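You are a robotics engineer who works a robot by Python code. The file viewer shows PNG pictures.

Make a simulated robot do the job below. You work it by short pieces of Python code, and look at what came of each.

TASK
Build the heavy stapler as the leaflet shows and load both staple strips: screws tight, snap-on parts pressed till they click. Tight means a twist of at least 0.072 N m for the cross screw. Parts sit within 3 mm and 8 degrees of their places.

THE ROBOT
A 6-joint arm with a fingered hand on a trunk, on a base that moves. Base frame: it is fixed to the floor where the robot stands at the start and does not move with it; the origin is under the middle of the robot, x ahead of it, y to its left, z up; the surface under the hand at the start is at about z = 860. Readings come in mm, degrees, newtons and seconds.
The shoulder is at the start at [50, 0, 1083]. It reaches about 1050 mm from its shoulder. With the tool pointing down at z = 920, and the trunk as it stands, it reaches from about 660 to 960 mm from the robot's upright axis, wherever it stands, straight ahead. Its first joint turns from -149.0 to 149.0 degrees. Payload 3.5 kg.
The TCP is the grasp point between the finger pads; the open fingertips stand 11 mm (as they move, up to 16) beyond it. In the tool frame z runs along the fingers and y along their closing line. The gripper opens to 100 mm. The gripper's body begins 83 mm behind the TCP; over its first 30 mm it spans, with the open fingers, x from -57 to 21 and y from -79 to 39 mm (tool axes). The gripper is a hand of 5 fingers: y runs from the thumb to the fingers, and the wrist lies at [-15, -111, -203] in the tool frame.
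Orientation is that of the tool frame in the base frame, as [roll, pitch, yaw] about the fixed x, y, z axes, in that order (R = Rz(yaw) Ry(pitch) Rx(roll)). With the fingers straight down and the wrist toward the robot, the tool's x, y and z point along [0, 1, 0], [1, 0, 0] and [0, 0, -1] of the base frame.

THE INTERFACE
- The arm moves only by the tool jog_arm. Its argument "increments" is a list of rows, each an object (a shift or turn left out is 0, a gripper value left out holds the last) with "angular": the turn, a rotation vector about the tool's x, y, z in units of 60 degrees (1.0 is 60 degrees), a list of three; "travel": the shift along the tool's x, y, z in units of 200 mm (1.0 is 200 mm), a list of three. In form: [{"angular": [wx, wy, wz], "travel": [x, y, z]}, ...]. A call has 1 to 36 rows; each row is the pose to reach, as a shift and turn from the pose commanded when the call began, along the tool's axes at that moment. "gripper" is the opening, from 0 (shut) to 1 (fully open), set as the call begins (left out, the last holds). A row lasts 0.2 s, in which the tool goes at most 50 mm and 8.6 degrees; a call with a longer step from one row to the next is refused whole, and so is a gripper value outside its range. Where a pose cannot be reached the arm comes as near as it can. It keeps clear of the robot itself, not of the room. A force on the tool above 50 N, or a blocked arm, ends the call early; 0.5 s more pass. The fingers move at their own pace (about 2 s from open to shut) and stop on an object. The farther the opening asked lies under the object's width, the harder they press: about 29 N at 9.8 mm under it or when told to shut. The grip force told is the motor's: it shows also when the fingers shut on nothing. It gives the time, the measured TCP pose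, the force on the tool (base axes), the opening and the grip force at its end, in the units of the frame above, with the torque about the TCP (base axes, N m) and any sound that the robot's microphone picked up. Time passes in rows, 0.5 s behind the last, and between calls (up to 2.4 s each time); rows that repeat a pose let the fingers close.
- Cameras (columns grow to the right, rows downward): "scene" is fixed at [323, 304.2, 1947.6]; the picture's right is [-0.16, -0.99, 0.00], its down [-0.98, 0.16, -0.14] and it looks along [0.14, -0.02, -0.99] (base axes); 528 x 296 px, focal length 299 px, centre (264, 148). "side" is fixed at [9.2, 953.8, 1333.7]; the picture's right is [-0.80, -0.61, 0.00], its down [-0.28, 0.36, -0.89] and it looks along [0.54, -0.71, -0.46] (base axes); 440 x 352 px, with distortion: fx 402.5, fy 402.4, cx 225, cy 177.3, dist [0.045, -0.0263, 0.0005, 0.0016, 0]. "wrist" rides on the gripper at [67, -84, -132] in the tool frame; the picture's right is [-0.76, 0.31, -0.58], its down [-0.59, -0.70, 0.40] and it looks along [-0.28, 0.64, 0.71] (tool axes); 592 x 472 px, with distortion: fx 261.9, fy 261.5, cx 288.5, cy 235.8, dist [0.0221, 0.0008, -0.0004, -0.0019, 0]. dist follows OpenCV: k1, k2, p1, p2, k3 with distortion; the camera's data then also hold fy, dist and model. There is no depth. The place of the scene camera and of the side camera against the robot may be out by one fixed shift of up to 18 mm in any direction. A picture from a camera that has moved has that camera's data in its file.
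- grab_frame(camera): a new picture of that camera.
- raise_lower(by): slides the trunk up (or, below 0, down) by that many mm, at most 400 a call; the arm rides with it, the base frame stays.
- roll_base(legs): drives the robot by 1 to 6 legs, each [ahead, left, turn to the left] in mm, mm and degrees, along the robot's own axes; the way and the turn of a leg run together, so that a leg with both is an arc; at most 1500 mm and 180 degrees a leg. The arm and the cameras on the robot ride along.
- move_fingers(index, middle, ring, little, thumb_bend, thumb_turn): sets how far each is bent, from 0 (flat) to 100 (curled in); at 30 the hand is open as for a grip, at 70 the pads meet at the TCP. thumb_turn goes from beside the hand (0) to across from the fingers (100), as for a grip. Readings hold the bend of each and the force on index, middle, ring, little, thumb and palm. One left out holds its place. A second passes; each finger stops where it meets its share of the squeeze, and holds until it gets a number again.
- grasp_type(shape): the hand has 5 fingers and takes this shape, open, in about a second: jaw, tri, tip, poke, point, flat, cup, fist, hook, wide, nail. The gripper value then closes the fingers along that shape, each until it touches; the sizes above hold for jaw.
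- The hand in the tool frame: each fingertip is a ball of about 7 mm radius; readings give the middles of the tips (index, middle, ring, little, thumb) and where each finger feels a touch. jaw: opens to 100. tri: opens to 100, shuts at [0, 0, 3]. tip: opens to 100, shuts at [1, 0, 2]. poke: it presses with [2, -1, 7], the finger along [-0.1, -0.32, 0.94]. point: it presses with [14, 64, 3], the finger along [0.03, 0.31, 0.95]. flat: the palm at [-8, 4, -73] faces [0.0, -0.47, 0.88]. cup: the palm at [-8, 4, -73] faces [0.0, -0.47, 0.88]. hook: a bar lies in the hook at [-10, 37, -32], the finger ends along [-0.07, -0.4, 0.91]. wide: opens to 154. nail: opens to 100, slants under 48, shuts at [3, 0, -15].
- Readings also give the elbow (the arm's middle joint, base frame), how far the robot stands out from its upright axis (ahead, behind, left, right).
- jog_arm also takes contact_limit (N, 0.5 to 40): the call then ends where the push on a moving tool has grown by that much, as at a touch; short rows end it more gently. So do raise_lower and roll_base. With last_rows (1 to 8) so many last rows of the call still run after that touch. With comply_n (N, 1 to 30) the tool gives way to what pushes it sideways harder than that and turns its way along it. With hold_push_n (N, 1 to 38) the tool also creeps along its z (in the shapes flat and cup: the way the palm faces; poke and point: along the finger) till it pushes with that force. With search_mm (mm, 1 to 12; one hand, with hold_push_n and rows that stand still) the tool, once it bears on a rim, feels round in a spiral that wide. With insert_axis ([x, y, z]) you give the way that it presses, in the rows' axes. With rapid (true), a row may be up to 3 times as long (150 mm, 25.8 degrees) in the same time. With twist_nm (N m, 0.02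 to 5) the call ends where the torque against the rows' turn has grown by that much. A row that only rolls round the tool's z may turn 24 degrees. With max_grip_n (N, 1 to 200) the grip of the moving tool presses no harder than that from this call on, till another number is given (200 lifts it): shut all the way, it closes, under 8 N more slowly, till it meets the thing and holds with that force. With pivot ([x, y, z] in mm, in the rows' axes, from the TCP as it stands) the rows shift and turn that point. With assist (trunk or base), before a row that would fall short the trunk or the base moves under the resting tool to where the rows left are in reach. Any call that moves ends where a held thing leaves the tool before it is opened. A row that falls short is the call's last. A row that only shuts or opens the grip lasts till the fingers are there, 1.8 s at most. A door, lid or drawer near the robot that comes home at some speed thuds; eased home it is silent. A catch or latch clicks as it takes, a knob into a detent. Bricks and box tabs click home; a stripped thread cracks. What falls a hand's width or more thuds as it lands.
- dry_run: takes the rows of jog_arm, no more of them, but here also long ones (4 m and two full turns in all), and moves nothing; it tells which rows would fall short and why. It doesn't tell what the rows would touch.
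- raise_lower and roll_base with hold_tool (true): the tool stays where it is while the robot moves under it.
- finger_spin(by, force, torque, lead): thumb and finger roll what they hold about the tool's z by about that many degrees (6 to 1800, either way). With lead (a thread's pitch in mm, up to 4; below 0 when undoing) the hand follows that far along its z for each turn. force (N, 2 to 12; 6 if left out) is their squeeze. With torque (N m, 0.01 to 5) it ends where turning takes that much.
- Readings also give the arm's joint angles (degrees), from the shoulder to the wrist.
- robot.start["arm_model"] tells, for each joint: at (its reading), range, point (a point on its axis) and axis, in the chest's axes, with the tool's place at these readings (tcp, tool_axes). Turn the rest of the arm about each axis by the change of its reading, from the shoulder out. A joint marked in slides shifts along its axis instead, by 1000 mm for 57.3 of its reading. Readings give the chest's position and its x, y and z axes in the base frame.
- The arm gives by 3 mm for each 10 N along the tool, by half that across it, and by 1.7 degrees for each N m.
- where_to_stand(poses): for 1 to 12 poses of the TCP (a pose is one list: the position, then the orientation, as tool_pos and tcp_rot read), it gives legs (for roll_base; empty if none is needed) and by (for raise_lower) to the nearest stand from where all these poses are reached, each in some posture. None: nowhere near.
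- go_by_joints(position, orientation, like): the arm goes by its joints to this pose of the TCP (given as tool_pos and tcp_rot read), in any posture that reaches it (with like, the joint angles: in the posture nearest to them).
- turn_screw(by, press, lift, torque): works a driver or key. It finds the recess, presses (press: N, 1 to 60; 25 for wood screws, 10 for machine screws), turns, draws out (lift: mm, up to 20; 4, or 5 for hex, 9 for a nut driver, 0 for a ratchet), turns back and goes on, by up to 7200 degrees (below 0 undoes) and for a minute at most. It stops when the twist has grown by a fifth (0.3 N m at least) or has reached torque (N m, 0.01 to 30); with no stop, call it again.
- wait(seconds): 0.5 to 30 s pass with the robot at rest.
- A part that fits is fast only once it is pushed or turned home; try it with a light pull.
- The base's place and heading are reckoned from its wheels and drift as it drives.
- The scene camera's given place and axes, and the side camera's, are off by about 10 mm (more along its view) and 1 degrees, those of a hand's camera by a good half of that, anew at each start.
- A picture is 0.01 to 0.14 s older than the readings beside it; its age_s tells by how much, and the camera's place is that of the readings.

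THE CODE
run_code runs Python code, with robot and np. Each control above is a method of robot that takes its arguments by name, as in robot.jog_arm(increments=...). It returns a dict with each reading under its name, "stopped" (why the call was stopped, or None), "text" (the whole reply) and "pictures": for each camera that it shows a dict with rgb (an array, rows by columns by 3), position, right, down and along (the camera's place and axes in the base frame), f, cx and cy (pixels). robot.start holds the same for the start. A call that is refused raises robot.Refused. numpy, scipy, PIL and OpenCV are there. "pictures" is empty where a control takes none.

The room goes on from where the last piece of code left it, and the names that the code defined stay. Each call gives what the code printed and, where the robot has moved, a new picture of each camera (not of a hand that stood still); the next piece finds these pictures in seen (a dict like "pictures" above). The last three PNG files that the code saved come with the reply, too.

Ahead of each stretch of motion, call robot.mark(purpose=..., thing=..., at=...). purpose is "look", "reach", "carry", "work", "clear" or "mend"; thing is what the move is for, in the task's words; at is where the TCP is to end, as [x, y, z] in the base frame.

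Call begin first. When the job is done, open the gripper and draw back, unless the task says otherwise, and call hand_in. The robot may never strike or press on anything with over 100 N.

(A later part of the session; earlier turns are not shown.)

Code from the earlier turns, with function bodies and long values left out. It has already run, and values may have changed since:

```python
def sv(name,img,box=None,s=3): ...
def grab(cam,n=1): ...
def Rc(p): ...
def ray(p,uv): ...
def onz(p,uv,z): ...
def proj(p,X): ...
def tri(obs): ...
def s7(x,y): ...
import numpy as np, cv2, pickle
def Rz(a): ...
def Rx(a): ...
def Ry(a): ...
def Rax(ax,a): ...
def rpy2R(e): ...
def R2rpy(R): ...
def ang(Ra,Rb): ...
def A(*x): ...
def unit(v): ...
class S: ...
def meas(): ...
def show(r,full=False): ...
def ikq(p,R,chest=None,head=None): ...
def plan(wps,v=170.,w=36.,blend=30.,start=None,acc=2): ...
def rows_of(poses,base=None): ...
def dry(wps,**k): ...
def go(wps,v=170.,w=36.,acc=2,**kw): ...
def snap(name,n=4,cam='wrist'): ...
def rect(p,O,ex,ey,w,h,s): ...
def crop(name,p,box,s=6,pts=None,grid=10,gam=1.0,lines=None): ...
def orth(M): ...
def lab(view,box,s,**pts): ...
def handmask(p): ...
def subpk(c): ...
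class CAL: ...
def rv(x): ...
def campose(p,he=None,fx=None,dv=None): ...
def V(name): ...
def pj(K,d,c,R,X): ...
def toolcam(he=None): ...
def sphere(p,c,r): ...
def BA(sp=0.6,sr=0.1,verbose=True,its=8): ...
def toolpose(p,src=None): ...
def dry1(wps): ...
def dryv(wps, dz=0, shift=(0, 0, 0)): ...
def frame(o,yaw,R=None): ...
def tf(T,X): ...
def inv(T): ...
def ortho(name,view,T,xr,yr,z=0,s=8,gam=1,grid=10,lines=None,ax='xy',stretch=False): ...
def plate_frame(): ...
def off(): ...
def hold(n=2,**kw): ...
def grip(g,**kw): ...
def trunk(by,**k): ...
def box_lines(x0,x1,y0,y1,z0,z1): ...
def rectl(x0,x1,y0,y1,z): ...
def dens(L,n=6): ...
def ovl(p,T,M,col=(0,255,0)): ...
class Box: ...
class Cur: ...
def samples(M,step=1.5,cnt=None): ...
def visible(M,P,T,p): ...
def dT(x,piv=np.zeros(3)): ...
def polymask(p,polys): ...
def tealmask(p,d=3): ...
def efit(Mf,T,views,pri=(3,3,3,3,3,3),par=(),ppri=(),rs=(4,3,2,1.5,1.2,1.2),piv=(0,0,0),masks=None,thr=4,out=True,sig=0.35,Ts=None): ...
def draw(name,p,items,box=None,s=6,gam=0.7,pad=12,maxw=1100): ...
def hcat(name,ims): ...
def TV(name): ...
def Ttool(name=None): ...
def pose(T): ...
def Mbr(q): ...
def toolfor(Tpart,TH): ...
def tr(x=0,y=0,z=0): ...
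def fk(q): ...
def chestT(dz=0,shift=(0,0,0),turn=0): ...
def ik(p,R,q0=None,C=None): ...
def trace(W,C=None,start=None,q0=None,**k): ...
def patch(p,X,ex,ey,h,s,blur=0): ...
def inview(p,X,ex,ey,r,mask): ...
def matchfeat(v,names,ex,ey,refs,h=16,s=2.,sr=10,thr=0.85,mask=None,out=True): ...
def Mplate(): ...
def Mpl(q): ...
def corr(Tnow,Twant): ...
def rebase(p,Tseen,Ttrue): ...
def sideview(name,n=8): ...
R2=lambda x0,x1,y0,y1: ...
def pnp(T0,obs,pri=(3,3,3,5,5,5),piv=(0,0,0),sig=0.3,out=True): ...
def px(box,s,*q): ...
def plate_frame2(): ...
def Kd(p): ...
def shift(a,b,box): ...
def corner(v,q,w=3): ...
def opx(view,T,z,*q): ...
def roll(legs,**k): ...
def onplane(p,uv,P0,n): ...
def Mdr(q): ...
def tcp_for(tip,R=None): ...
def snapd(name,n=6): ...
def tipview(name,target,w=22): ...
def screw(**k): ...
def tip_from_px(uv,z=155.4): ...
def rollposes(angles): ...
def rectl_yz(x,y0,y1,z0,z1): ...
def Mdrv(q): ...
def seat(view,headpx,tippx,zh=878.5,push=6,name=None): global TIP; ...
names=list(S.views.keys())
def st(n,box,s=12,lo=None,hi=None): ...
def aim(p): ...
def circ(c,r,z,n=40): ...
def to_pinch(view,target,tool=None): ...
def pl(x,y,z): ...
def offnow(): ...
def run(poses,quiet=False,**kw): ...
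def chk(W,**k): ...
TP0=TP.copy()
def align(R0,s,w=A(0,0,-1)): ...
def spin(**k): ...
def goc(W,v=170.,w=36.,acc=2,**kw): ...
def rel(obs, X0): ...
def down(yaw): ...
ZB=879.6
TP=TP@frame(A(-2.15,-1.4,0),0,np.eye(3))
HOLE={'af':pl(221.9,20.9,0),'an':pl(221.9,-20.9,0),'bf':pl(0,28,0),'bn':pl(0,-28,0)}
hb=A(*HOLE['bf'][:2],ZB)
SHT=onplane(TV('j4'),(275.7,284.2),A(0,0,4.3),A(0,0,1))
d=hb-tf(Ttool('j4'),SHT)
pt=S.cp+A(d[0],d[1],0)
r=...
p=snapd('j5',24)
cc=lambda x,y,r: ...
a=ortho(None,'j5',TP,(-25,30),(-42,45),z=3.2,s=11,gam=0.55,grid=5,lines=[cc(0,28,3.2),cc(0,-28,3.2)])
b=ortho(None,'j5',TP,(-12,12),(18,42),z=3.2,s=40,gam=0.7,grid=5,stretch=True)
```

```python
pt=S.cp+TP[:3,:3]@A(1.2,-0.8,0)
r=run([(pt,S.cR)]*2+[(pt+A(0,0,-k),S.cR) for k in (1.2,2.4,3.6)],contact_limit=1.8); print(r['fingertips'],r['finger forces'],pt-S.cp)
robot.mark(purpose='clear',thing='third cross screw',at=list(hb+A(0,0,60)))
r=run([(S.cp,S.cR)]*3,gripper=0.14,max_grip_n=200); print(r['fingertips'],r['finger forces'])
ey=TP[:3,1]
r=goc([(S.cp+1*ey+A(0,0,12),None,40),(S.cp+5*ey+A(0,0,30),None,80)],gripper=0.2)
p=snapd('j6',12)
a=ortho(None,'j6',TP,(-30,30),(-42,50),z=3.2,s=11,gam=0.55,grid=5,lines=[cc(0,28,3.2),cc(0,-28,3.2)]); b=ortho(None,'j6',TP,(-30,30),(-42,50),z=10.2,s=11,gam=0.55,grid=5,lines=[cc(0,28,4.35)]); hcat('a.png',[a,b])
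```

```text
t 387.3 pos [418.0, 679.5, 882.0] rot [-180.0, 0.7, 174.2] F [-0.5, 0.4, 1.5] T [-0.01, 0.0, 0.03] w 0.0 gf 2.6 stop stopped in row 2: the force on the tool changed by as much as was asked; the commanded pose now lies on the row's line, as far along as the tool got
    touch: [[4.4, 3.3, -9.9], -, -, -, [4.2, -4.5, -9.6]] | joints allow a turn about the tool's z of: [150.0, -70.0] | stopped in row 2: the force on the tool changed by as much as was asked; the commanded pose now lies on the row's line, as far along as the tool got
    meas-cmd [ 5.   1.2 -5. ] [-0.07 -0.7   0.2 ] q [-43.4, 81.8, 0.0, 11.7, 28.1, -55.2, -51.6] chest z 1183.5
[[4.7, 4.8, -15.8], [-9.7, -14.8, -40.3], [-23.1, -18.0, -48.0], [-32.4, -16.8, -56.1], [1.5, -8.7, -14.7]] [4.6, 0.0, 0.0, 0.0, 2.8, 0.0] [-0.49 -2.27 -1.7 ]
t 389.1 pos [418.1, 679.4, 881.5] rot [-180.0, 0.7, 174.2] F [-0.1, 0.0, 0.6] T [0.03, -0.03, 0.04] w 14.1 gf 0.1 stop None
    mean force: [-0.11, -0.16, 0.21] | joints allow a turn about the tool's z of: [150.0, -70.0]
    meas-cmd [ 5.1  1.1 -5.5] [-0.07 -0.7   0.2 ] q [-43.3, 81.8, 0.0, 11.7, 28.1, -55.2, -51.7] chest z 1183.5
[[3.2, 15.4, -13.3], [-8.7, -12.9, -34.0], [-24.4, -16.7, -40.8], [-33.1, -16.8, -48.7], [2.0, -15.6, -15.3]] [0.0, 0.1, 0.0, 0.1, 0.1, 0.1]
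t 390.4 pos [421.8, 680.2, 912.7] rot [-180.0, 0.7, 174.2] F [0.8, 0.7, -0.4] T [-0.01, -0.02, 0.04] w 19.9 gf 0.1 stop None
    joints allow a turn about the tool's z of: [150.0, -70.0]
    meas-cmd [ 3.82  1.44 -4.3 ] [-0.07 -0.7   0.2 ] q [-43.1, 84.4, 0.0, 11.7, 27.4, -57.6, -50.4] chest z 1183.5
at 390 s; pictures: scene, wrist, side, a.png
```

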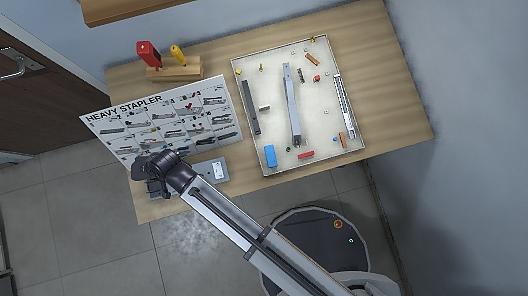

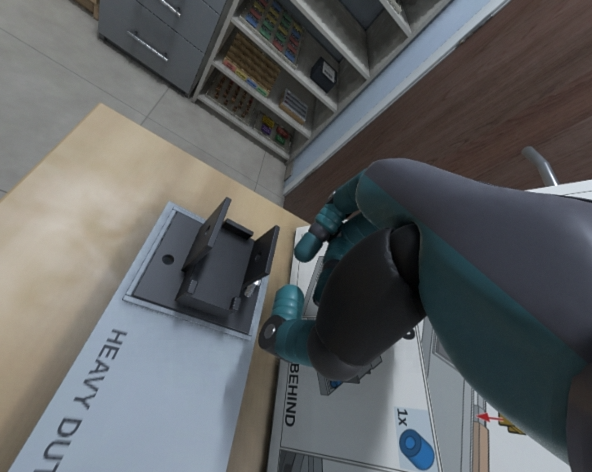

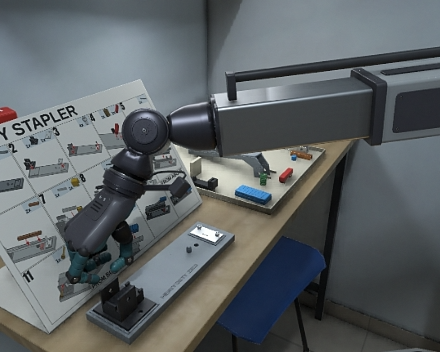

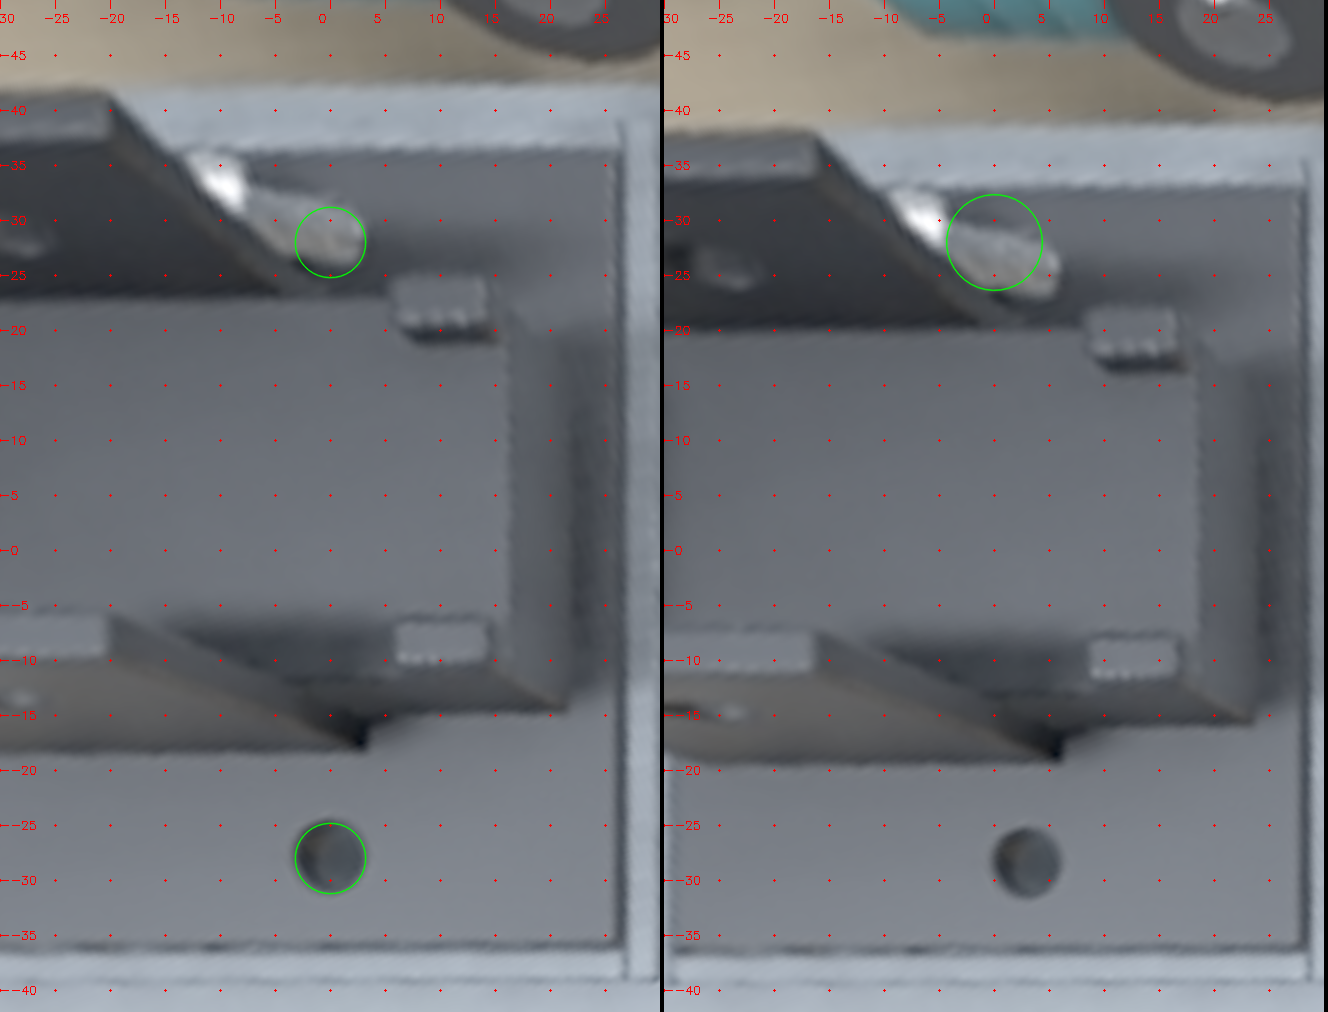

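```python
print(names[:-30])
out=[]
for n in names:
    v=S.views[n]
    if v['rgb'].shape[0]!=472: continue
    try: vv=V(n)
    except Exception as e: continue
    X=tf(TP0,A(0,-27.9,0)); u=proj(vv,X); dist=np.linalg.norm(X-vv['position'])
    if 20<u[0]<570 and 20<u[1]<450 and (X-vv['position'])@A(*vv['along'])>0: out.append((n,round(dist),np.round(u)))
print(out)
```

```text
['t1', 't2', 'l1', 'l2', 'l3', 'w0', 'sc', 'sd', 'b1', 'b2', 'b3', 'b4', 'b5', 'b6', 'b7', 'b8', 'sd1', 'b9', 'sd2', 'b10', 'sd3', 'b11', 'sd4', 'b12', 'sd5', 'b13', 'sd6', 'a1', 'a2', 'a3', 'a4', 'a5', 'sd7', 'sc2', 'a6', 'sd8', 'a7']
[('l3', 258, array([ 76., 417.])), ('b7', 276, array([271., 275.])), ('b8', 218, array([239., 254.])), ('b9', 212, array([251., 254.])), ('b10', 210, array([251., 254.])), ('b11', 210, array([253., 254.])), ('b12', 209, array([254., 255.])), ('b13', 292, array([265., 271.]))]
at 390 s; pictures: none, as the robot has not moved
```

```python
a=ortho(None,'l3',TP0,(-45,35),(-45,45),z=0,s=10,gam=0.8,grid=5)
b=ortho(None,'j5',TP,(-6,10),(-36,-20),z=3.2,s=30,gam=0.8,grid=2,stretch=True)
c=ortho(None,'j6',TP,(-8,8),(-36,-20),z=3.2,s=30,gam=0.8,grid=2,stretch=True)
hcat('a.png',[a,np.vstack([b,c])])
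print(tf(inv(TP),V('j5')['position']),tf(inv(TP),V('j6')['position']),tf(inv(TP0),V('l3')['position']))
```

```text
[ 70.24 -46.11 132.88] [ 68.96 -41.97 165.1 ] [-17.92 -15.5  257.48]
at 390 s; pictures: a.png
```

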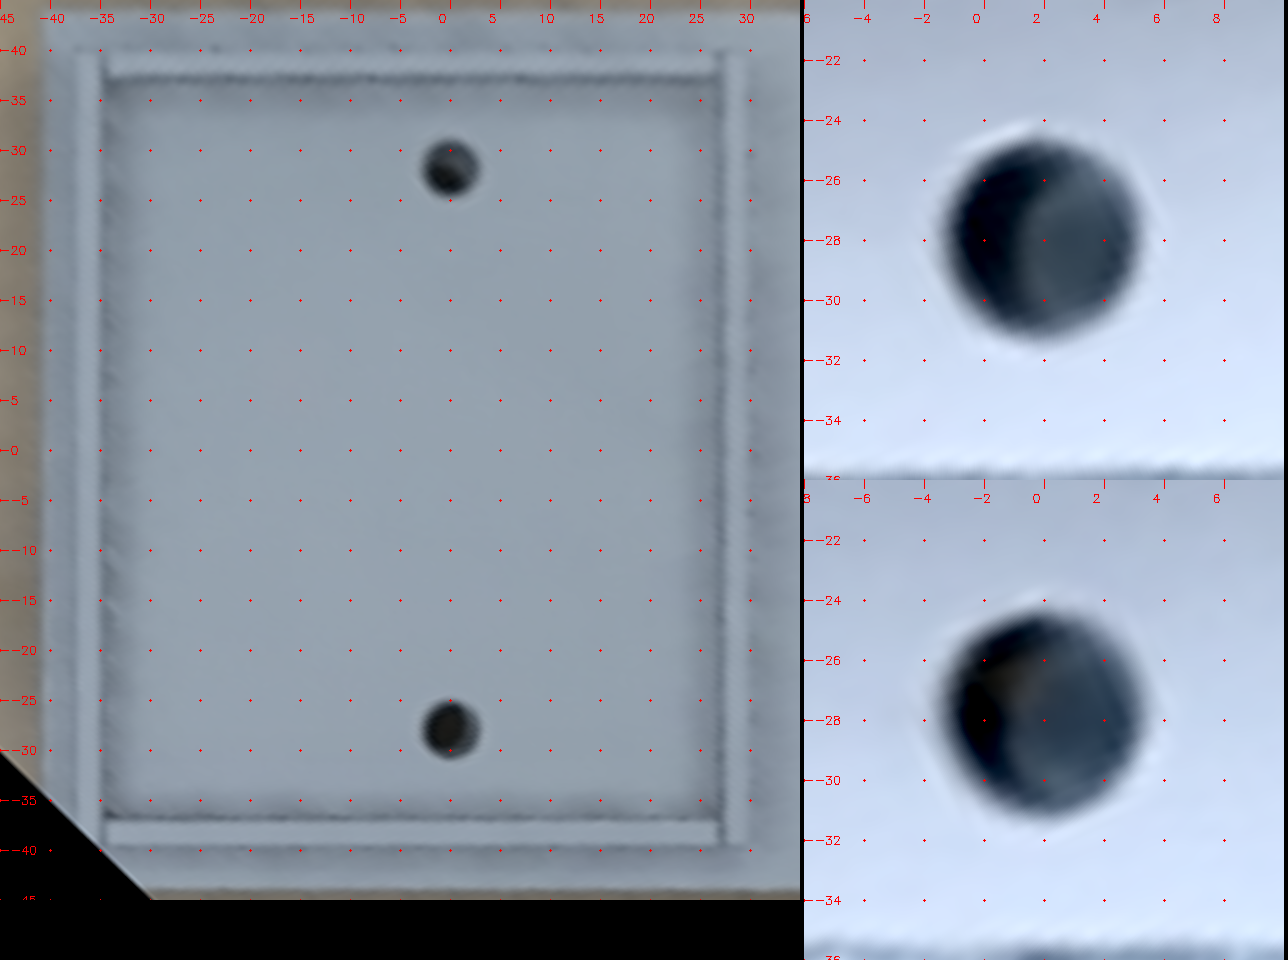

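```python
robot.mark(purpose='mend',thing='third cross screw',at=list(hb+A(0,0,0)))
OFF=offnow()*0.5+A(4.3,1.0,-5.2)*0.5; Rb=down(89.3)
tg=pl(0.3,27.6,8.6); pt=aim(tg-Rb@A(2.7,-0.5,-6.6))
r=goc([(pt+2*ey+A(0,0,16),Rb,60),(pt,None,30)],acc=1,contact_limit=2.5); print(tf(inv(TP),tf(Ttool(),A(2.7,-0.5,-6.6))))
r=run([(S.cp,S.cR)]*4,gripper=0.07); print(r['fingertips'],r['finger forces'])
p=snapd('j7',12)
a=ortho(None,'j7',TP,(-30,30),(-42,50),z=3.2,s=11,gam=0.55,grid=5,lines=[cc(0,28,3.2),cc(0,-28,3.2)]); hcat('a.png',[a])
```

```text
t 392.3 pos [415.2, 675.8, 879.2] rot [-179.7, 0.6, 179.6] F [0.1, 0.0, -0.9] T [-0.02, 0.0, 0.02] w 19.9 gf 0.0 stop None
    joints allow a turn about the tool's z of: [160.0, -70.0]
    meas-cmd [ 4.44 -0.41 -3.92] [-0.31 -0.6   0.3 ] q [-42.8, 81.6, 0.0, 12.0, 30.5, -58.0, -57.8] chest z 1183.5
[ 2.02 26.55  9.4 ]
t 394.0 pos [416.9, 676.0, 880.6] rot [-179.7, 0.6, 179.6] F [0.6, 1.8, 0.6] T [-0.01, -0.01, -0.02] w 8.0 gf 0.1 stop None
    mean force: [0.16, 1.61, 0.8] | touch: [[3.2, 8.2, -9.9], -, -, -, -] | joints allow a turn about the tool's z of: [160.0, -70.0]
    meas-cmd [ 6.14 -0.21 -2.52] [-0.31 -0.6   0.3 ] q [-42.8, 81.6, 0.0, 12.0, 30.5, -58.0, -57.7] chest z 1183.5
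[[3.3, 13.2, -15.7], [-7.9, -12.4, -32.1], [-23.7, -16.9, -41.2], [-33.1, -16.8, -48.7], [2.4, -10.8, -15.3]] [1.4, 0.1, 0.0, 0.0, 0.1, 0.0]
at 395 s; pictures: scene, wrist, side, a.png
```

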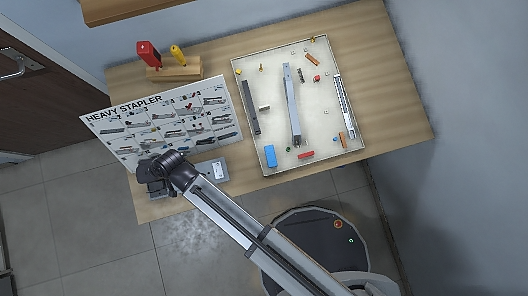

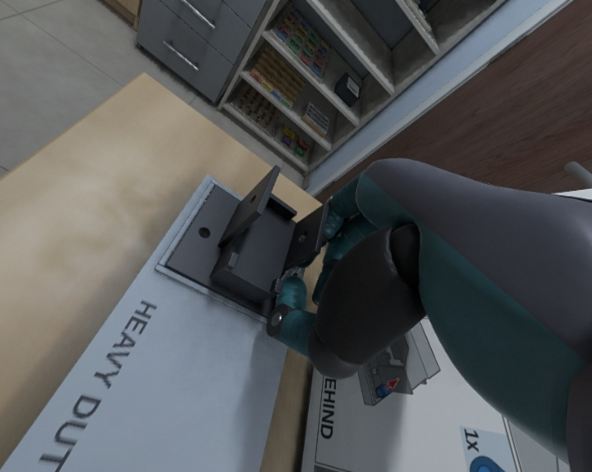

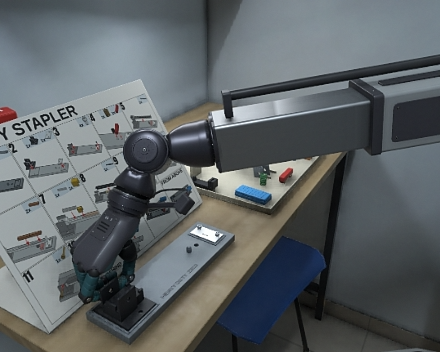

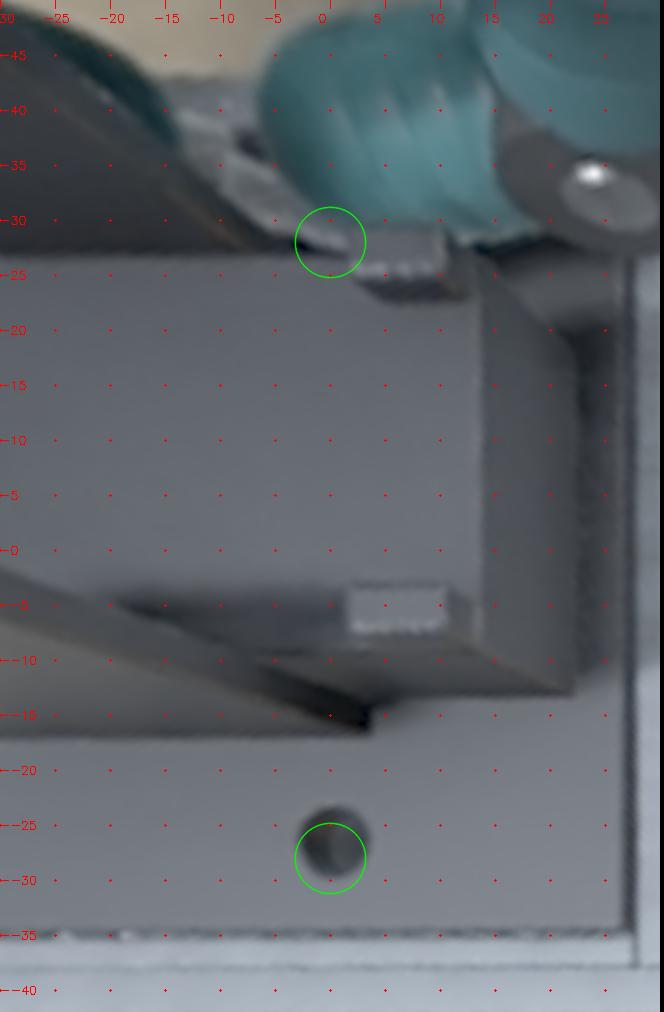

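```python
p=snapd('j7',24)
def stc(n,box,s,lo,hi,gam=0.8,pts=None,lines=None):
    v=dict(S.views[n]); v['f32']=np.clip((v['f32']-lo)/(hi-lo)*255,0,255); return crop(None,v,box,s,grid=5,gam=gam,pts=pts,lines=lines)
hb=pl(0.3,29.5,3.2)
a=stc('j7',(268,255,312,295),22,10,130,lines=[proj(p,circ(hb,3.3,hb[2]))],pts=[proj(TV('j7'),A(3.2,8.2,-9.9))]); b=stc('j6',(238,268,268,298),29,10,200,lines=[proj(V('j6'),circ(pl(0,28,3.2),3.3,hb[2]))]); hcat('a.png',[a,b])
q=snap('j7s',16,'side'); q['fixed']='side'; u=proj(V('j7s'),hb); crop('b.png',q,(u[0]-25,u[1]-25,u[0]+25,u[1]+20),20,gam=0.5,pts=[u])
```

```text
at 395 s; pictures: a.png, b.png
```

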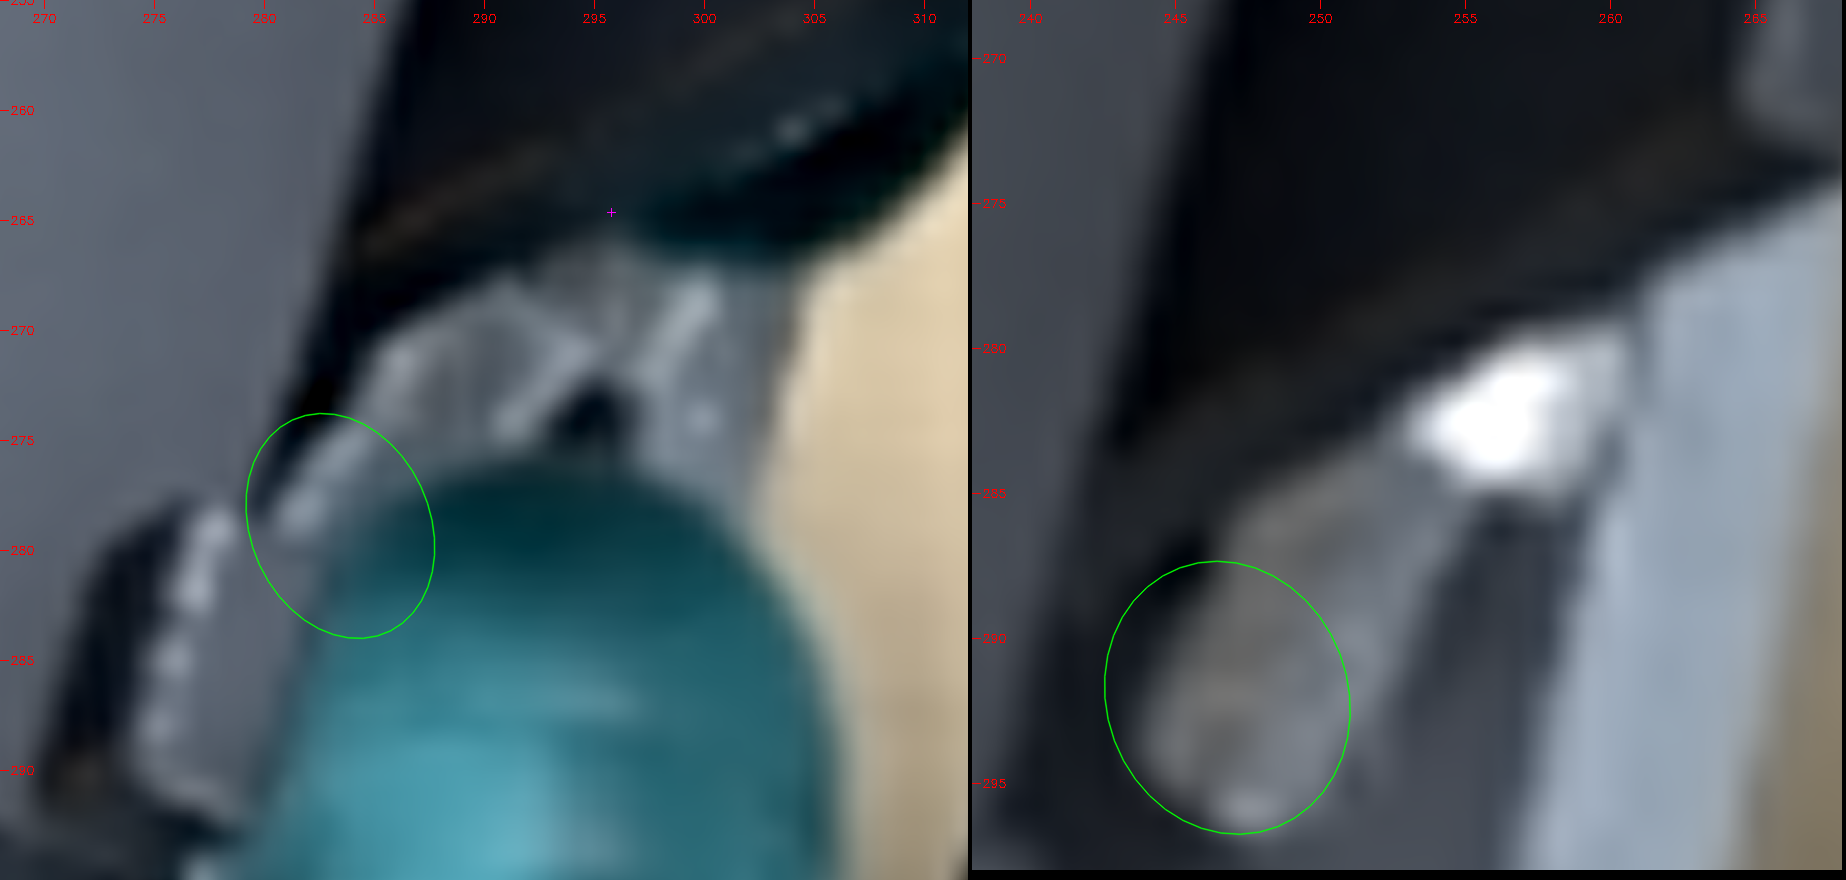

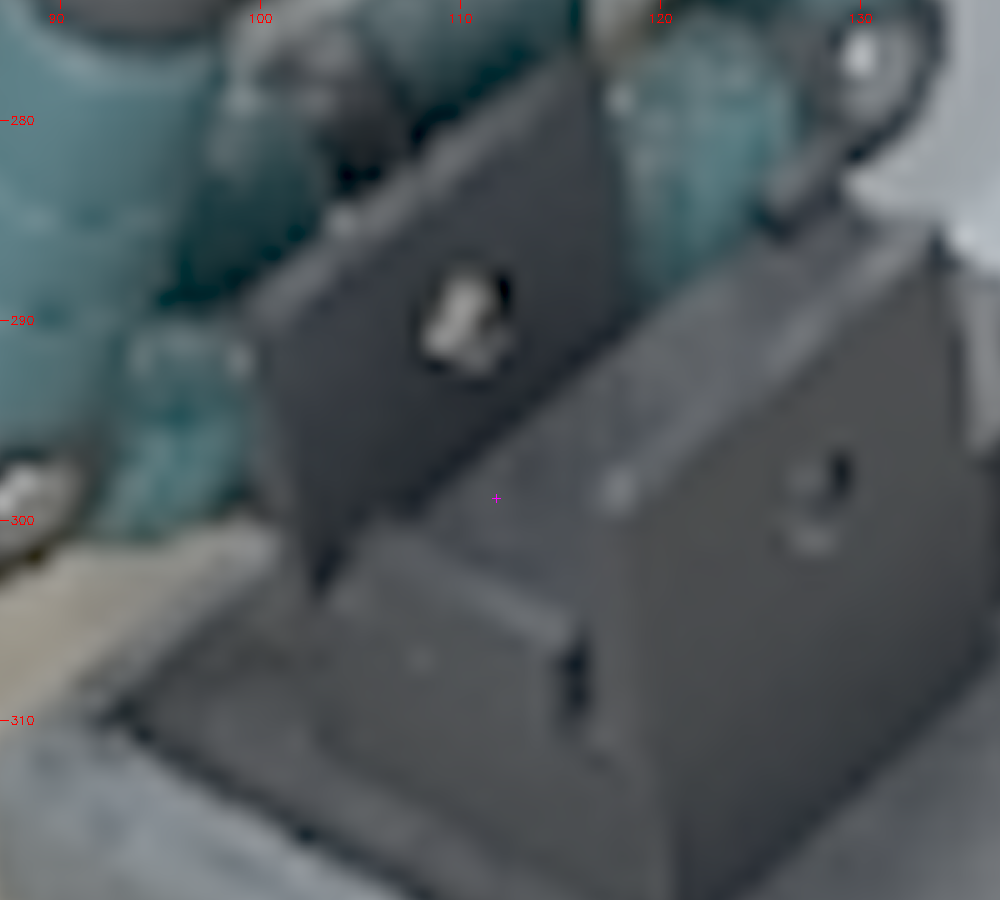

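```python
P3=TP[:3,:3]
r=run([(S.cp+P3@(A(3.8,-0.9,3.0)*k),S.cR) for k in (0.25,0.5,0.75,1,1)]); print(r['fingertips'],r['finger forces'])
p=snapd('j8',20)
a=stc('j8',(268,250,318,295),20,10,150,lines=[proj(p,circ(pl(0,28,3.2),3.3,hb[2]))]); b=ortho(None,'j8',TP,(-30,30),(-42,50),z=3.2,s=10,gam=0.55,grid=5,lines=[cc(0,28,3.2),cc(0,-28,3.2)]); hcat('a.png',[a,b])
```

```text
t 396.0 pos [415.2, 673.6, 883.8] rot [-179.8, 0.7, 179.6] F [1.1, 3.5, 6.5] T [0.03, 0.04, 0.01] w 7.3 gf 0.0 stop None
    touch: [[0.8, 8.0, -8.6], -, -, -, -] | joints allow a turn about the tool's z of: [160.0, -70.0]
    meas-cmd [ 4.99  1.25 -2.32] [-0.21 -0.7   0.3 ] q [-42.7, 82.0, 0.0, 11.8, 30.5, -58.3, -57.7] chest z 1183.6
[[4.5, 10.4, -15.7], [-7.7, -11.5, -32.2], [-23.7, -16.9, -41.2], [-33.1, -16.8, -48.7], [2.4, -10.8, -15.3]] [6.5, 0.1, 0.1, 0.1, 0.1, 0.0]
at 397 s; pictures: scene, wrist, side, a.png
```

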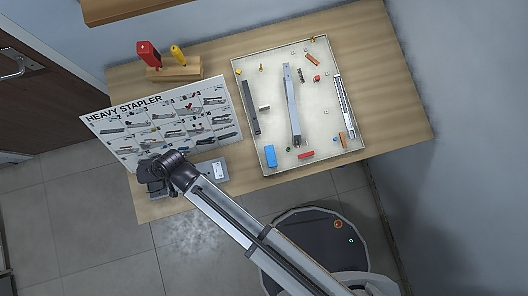

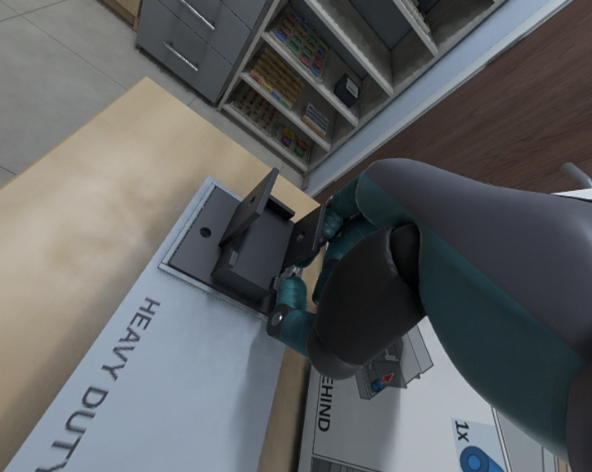

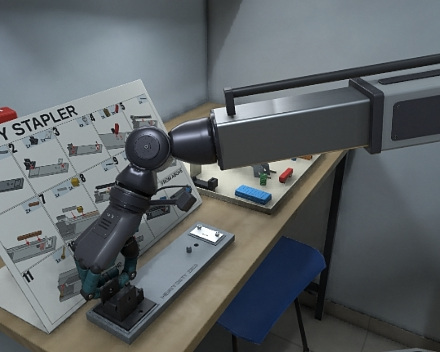

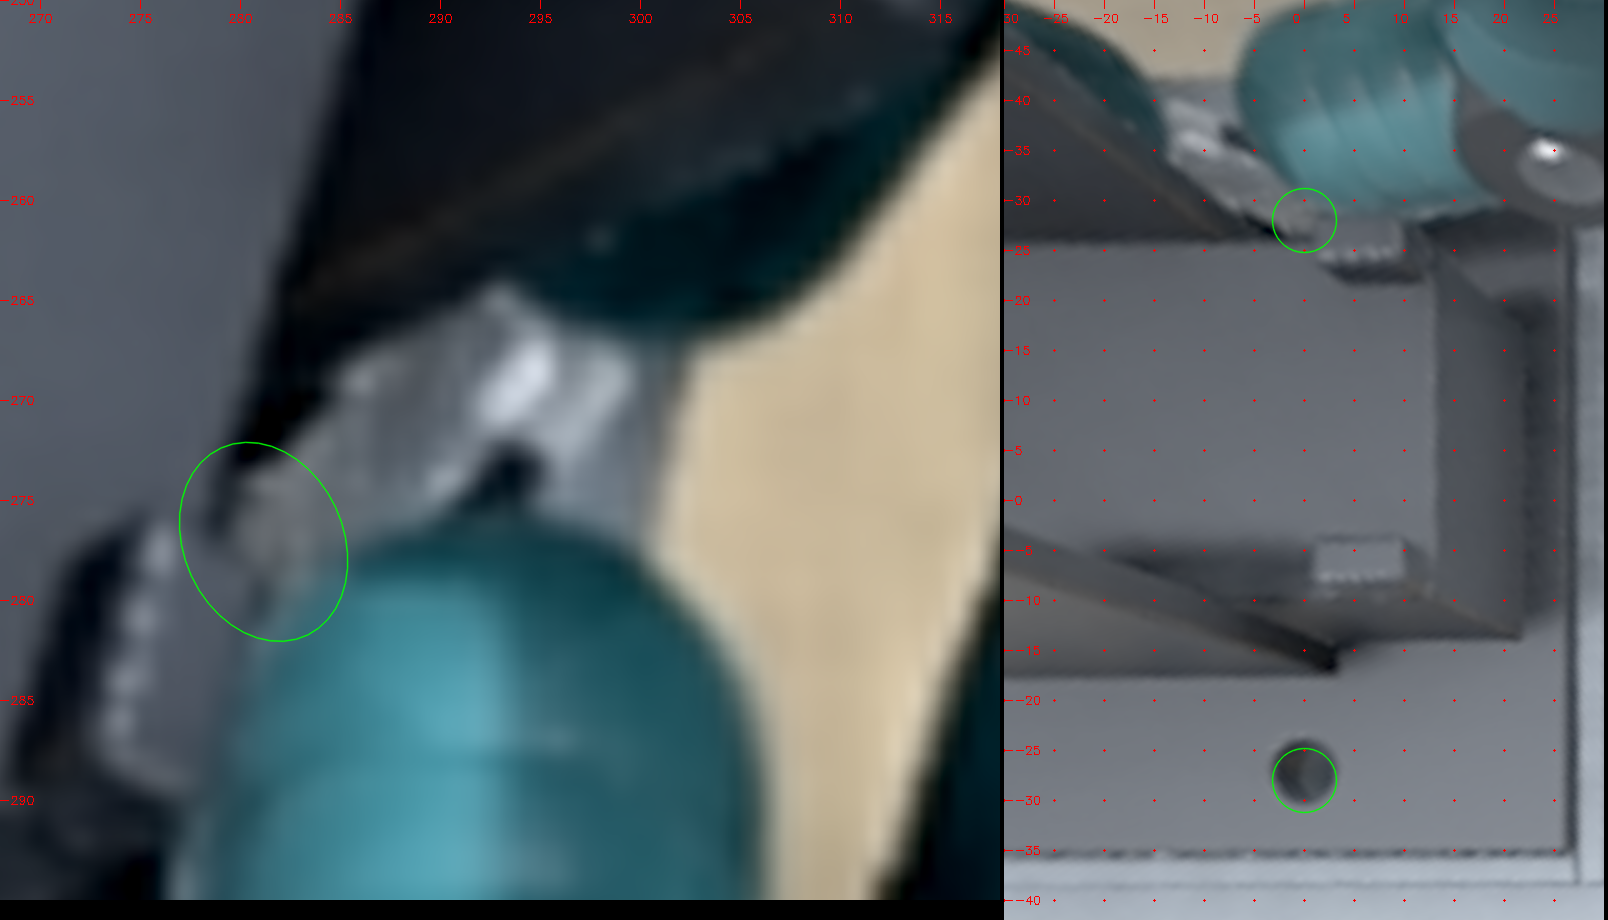

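```python
r=run([(S.cp+P3@(A(3.6,-0.3,0.8)*k),S.cR) for k in (0.25,0.5,0.75,1,1)]); print(r['fingertips'],r['finger forces'])
p=snapd('j9',20)
a=stc('j9',(268,250,318,295),20,10,150,lines=[proj(p,circ(pl(0,28,3.2),3.3,hb[2]))]); b=ortho(None,'j9',TP,(-30,30),(-42,50),z=3.2,s=10,gam=0.55,grid=5,lines=[cc(0,28,3.2),cc(0,-28,3.2)]); hcat('a.png',[a,b])
```

```text
t 398.8 pos [415.4, 671.1, 883.2] rot [-179.8, 0.6, 179.6] F [-0.8, 2.0, 6.1] T [0.02, 0.01, 0.03] w 5.6 gf 0.0 stop None
    touch: [[3.7, 7.7, -10.4], -, -, -, -] | joints allow a turn about the tool's z of: [160.0, -70.0]
    meas-cmd [ 5.15  2.37 -3.72] [-0.21 -0.6   0.3 ] q [-42.5, 82.0, 0.0, 11.7, 30.6, -58.4, -57.9] chest z 1183.5
[[4.5, 10.4, -15.7], [-7.7, -11.5, -32.2], [-23.7, -16.9, -41.2], [-33.1, -16.8, -48.7], [2.4, -10.8, -15.3]] [5.9, 0.0, 0.1, 0.0, 0.1, 0.1]
at 399 s; pictures: scene, wrist, side, a.png
```

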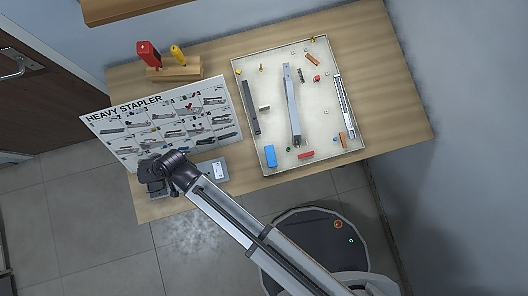

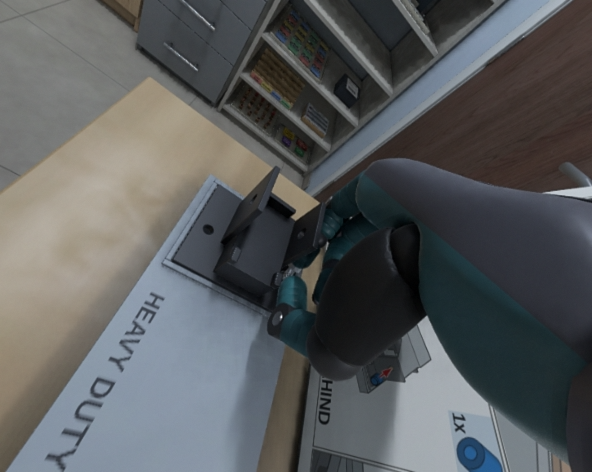

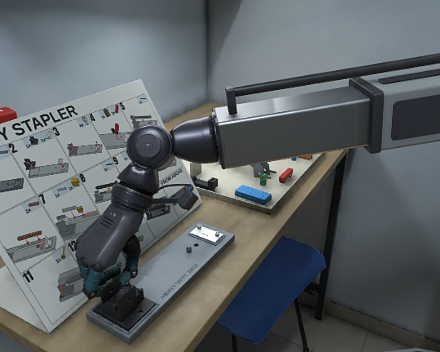

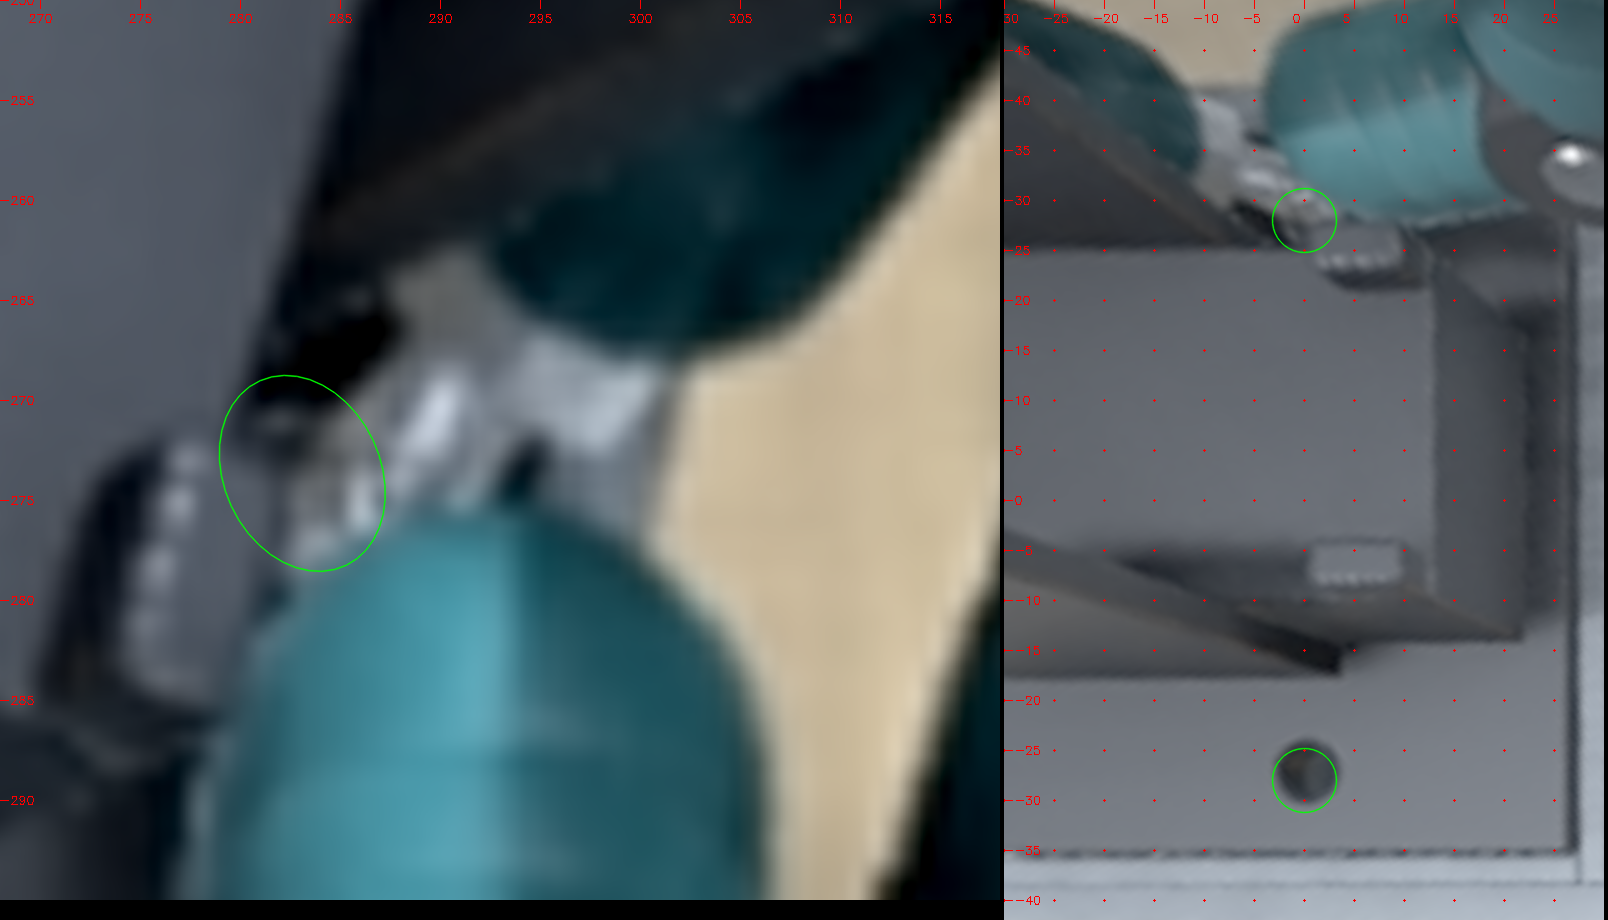

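```python
r=run([(S.cp+P3@(A(3.8,0,0.6)*k),S.cR) for k in (0.25,0.5,0.75,1,1)]); print(r['fingertips'],r['finger forces'])
p=snapd('j10',20)
a=stc('j10',(268,250,318,295),20,10,150,lines=[proj(p,circ(pl(0,28,3.2),3.3,hb[2]))]); b=ortho(None,'j10',TP,(-30,30),(-42,50),z=3.2,s=10,gam=0.55,grid=5,lines=[cc(0,28,3.2),cc(0,-28,3.2)]); hcat('a.png',[a,b])
```

```text
t 400.6 pos [415.7, 667.5, 884.3] rot [-179.9, 0.7, 179.5] F [-0.5, 4.5, 4.9] T [0.05, 0.04, -0.01] w 8.1 gf 0.1 stop None
    touch: [[4.6, 11.6, -7.3], -, -, -, -] | joints allow a turn about the tool's z of: [170.0, -70.0]
    meas-cmd [ 5.1   2.55 -3.22] [-0.11 -0.7   0.2 ] q [-42.2, 82.0, 0.0, 11.6, 30.7, -58.6, -58.2] chest z 1183.5
[[3.5, 12.1, -15.9], [-7.7, -11.5, -32.2], [-23.7, -16.9, -41.2], [-33.1, -16.8, -48.7], [2.4, -10.8, -15.3]] [11.2, 0.0, 0.0, 0.0, 0.0, 0.0]
at 401 s; pictures: scene, wrist, side, a.png
```

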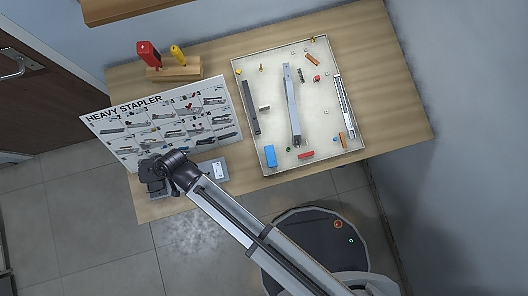

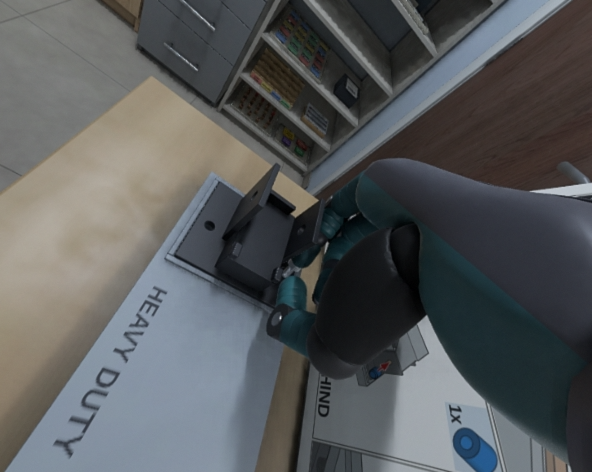

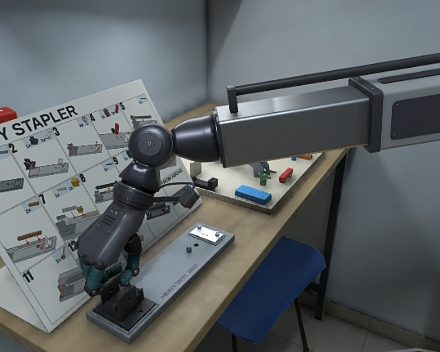

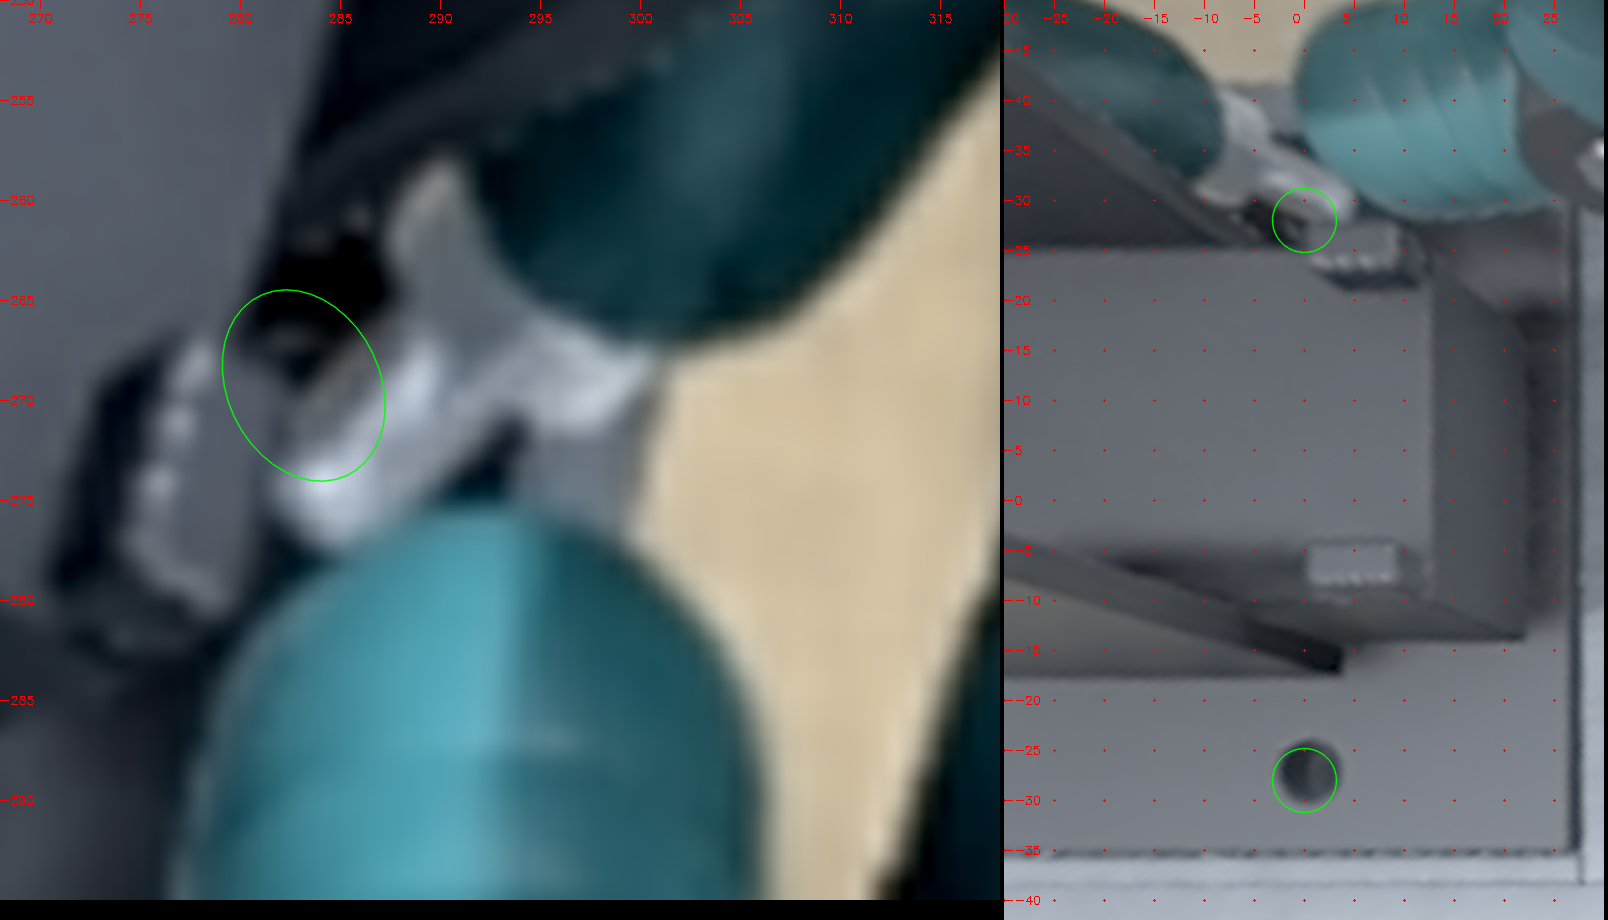

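```python
ex=TP[:3,0]
robot.mark(purpose='mend',thing='third cross screw',at=list(pl(62,26,6)))
r=run([(S.cp+ex*k,S.cR) for k in np.arange(2,14.1,2)],hold_push_n=6); print(r['fingertips'],r['finger forces'])
p=snapd('j11',12)
a=stc('j11',(268,245,318,295),18,10,170); b=ortho(None,'j11',TP,(-20,50),(-5,55),z=3.2,s=14,gam=0.55,grid=5,lines=[cc(0,28,3.2)]); hcat('a.png',[a,b])
```

```text
t 402.6 pos [418.1, 650.4, 877.8] rot [-179.8, 0.6, 179.5] F [-0.2, -0.7, 0.0] T [0.03, -0.02, 0.01] w 6.3 gf 0.0 stop None
    joints allow a turn about the tool's z of: [170.0, -80.0]
    meas-cmd [ 4.06  1.22 -4.75] [-0.21 -0.6   0.2 ] q [-41.2, 81.3, 0.0, 11.1, 31.2, -58.6, -59.6] chest z 1183.5
[[4.0, 11.1, -15.4], [-7.7, -11.5, -32.2], [-23.7, -16.9, -41.2], [-33.1, -16.8, -48.7], [2.4, -10.8, -15.3]] [0.0, 0.0, 0.0, 0.0, 0.0, 0.0]
at 403 s; pictures: scene, wrist, side, a.png
```

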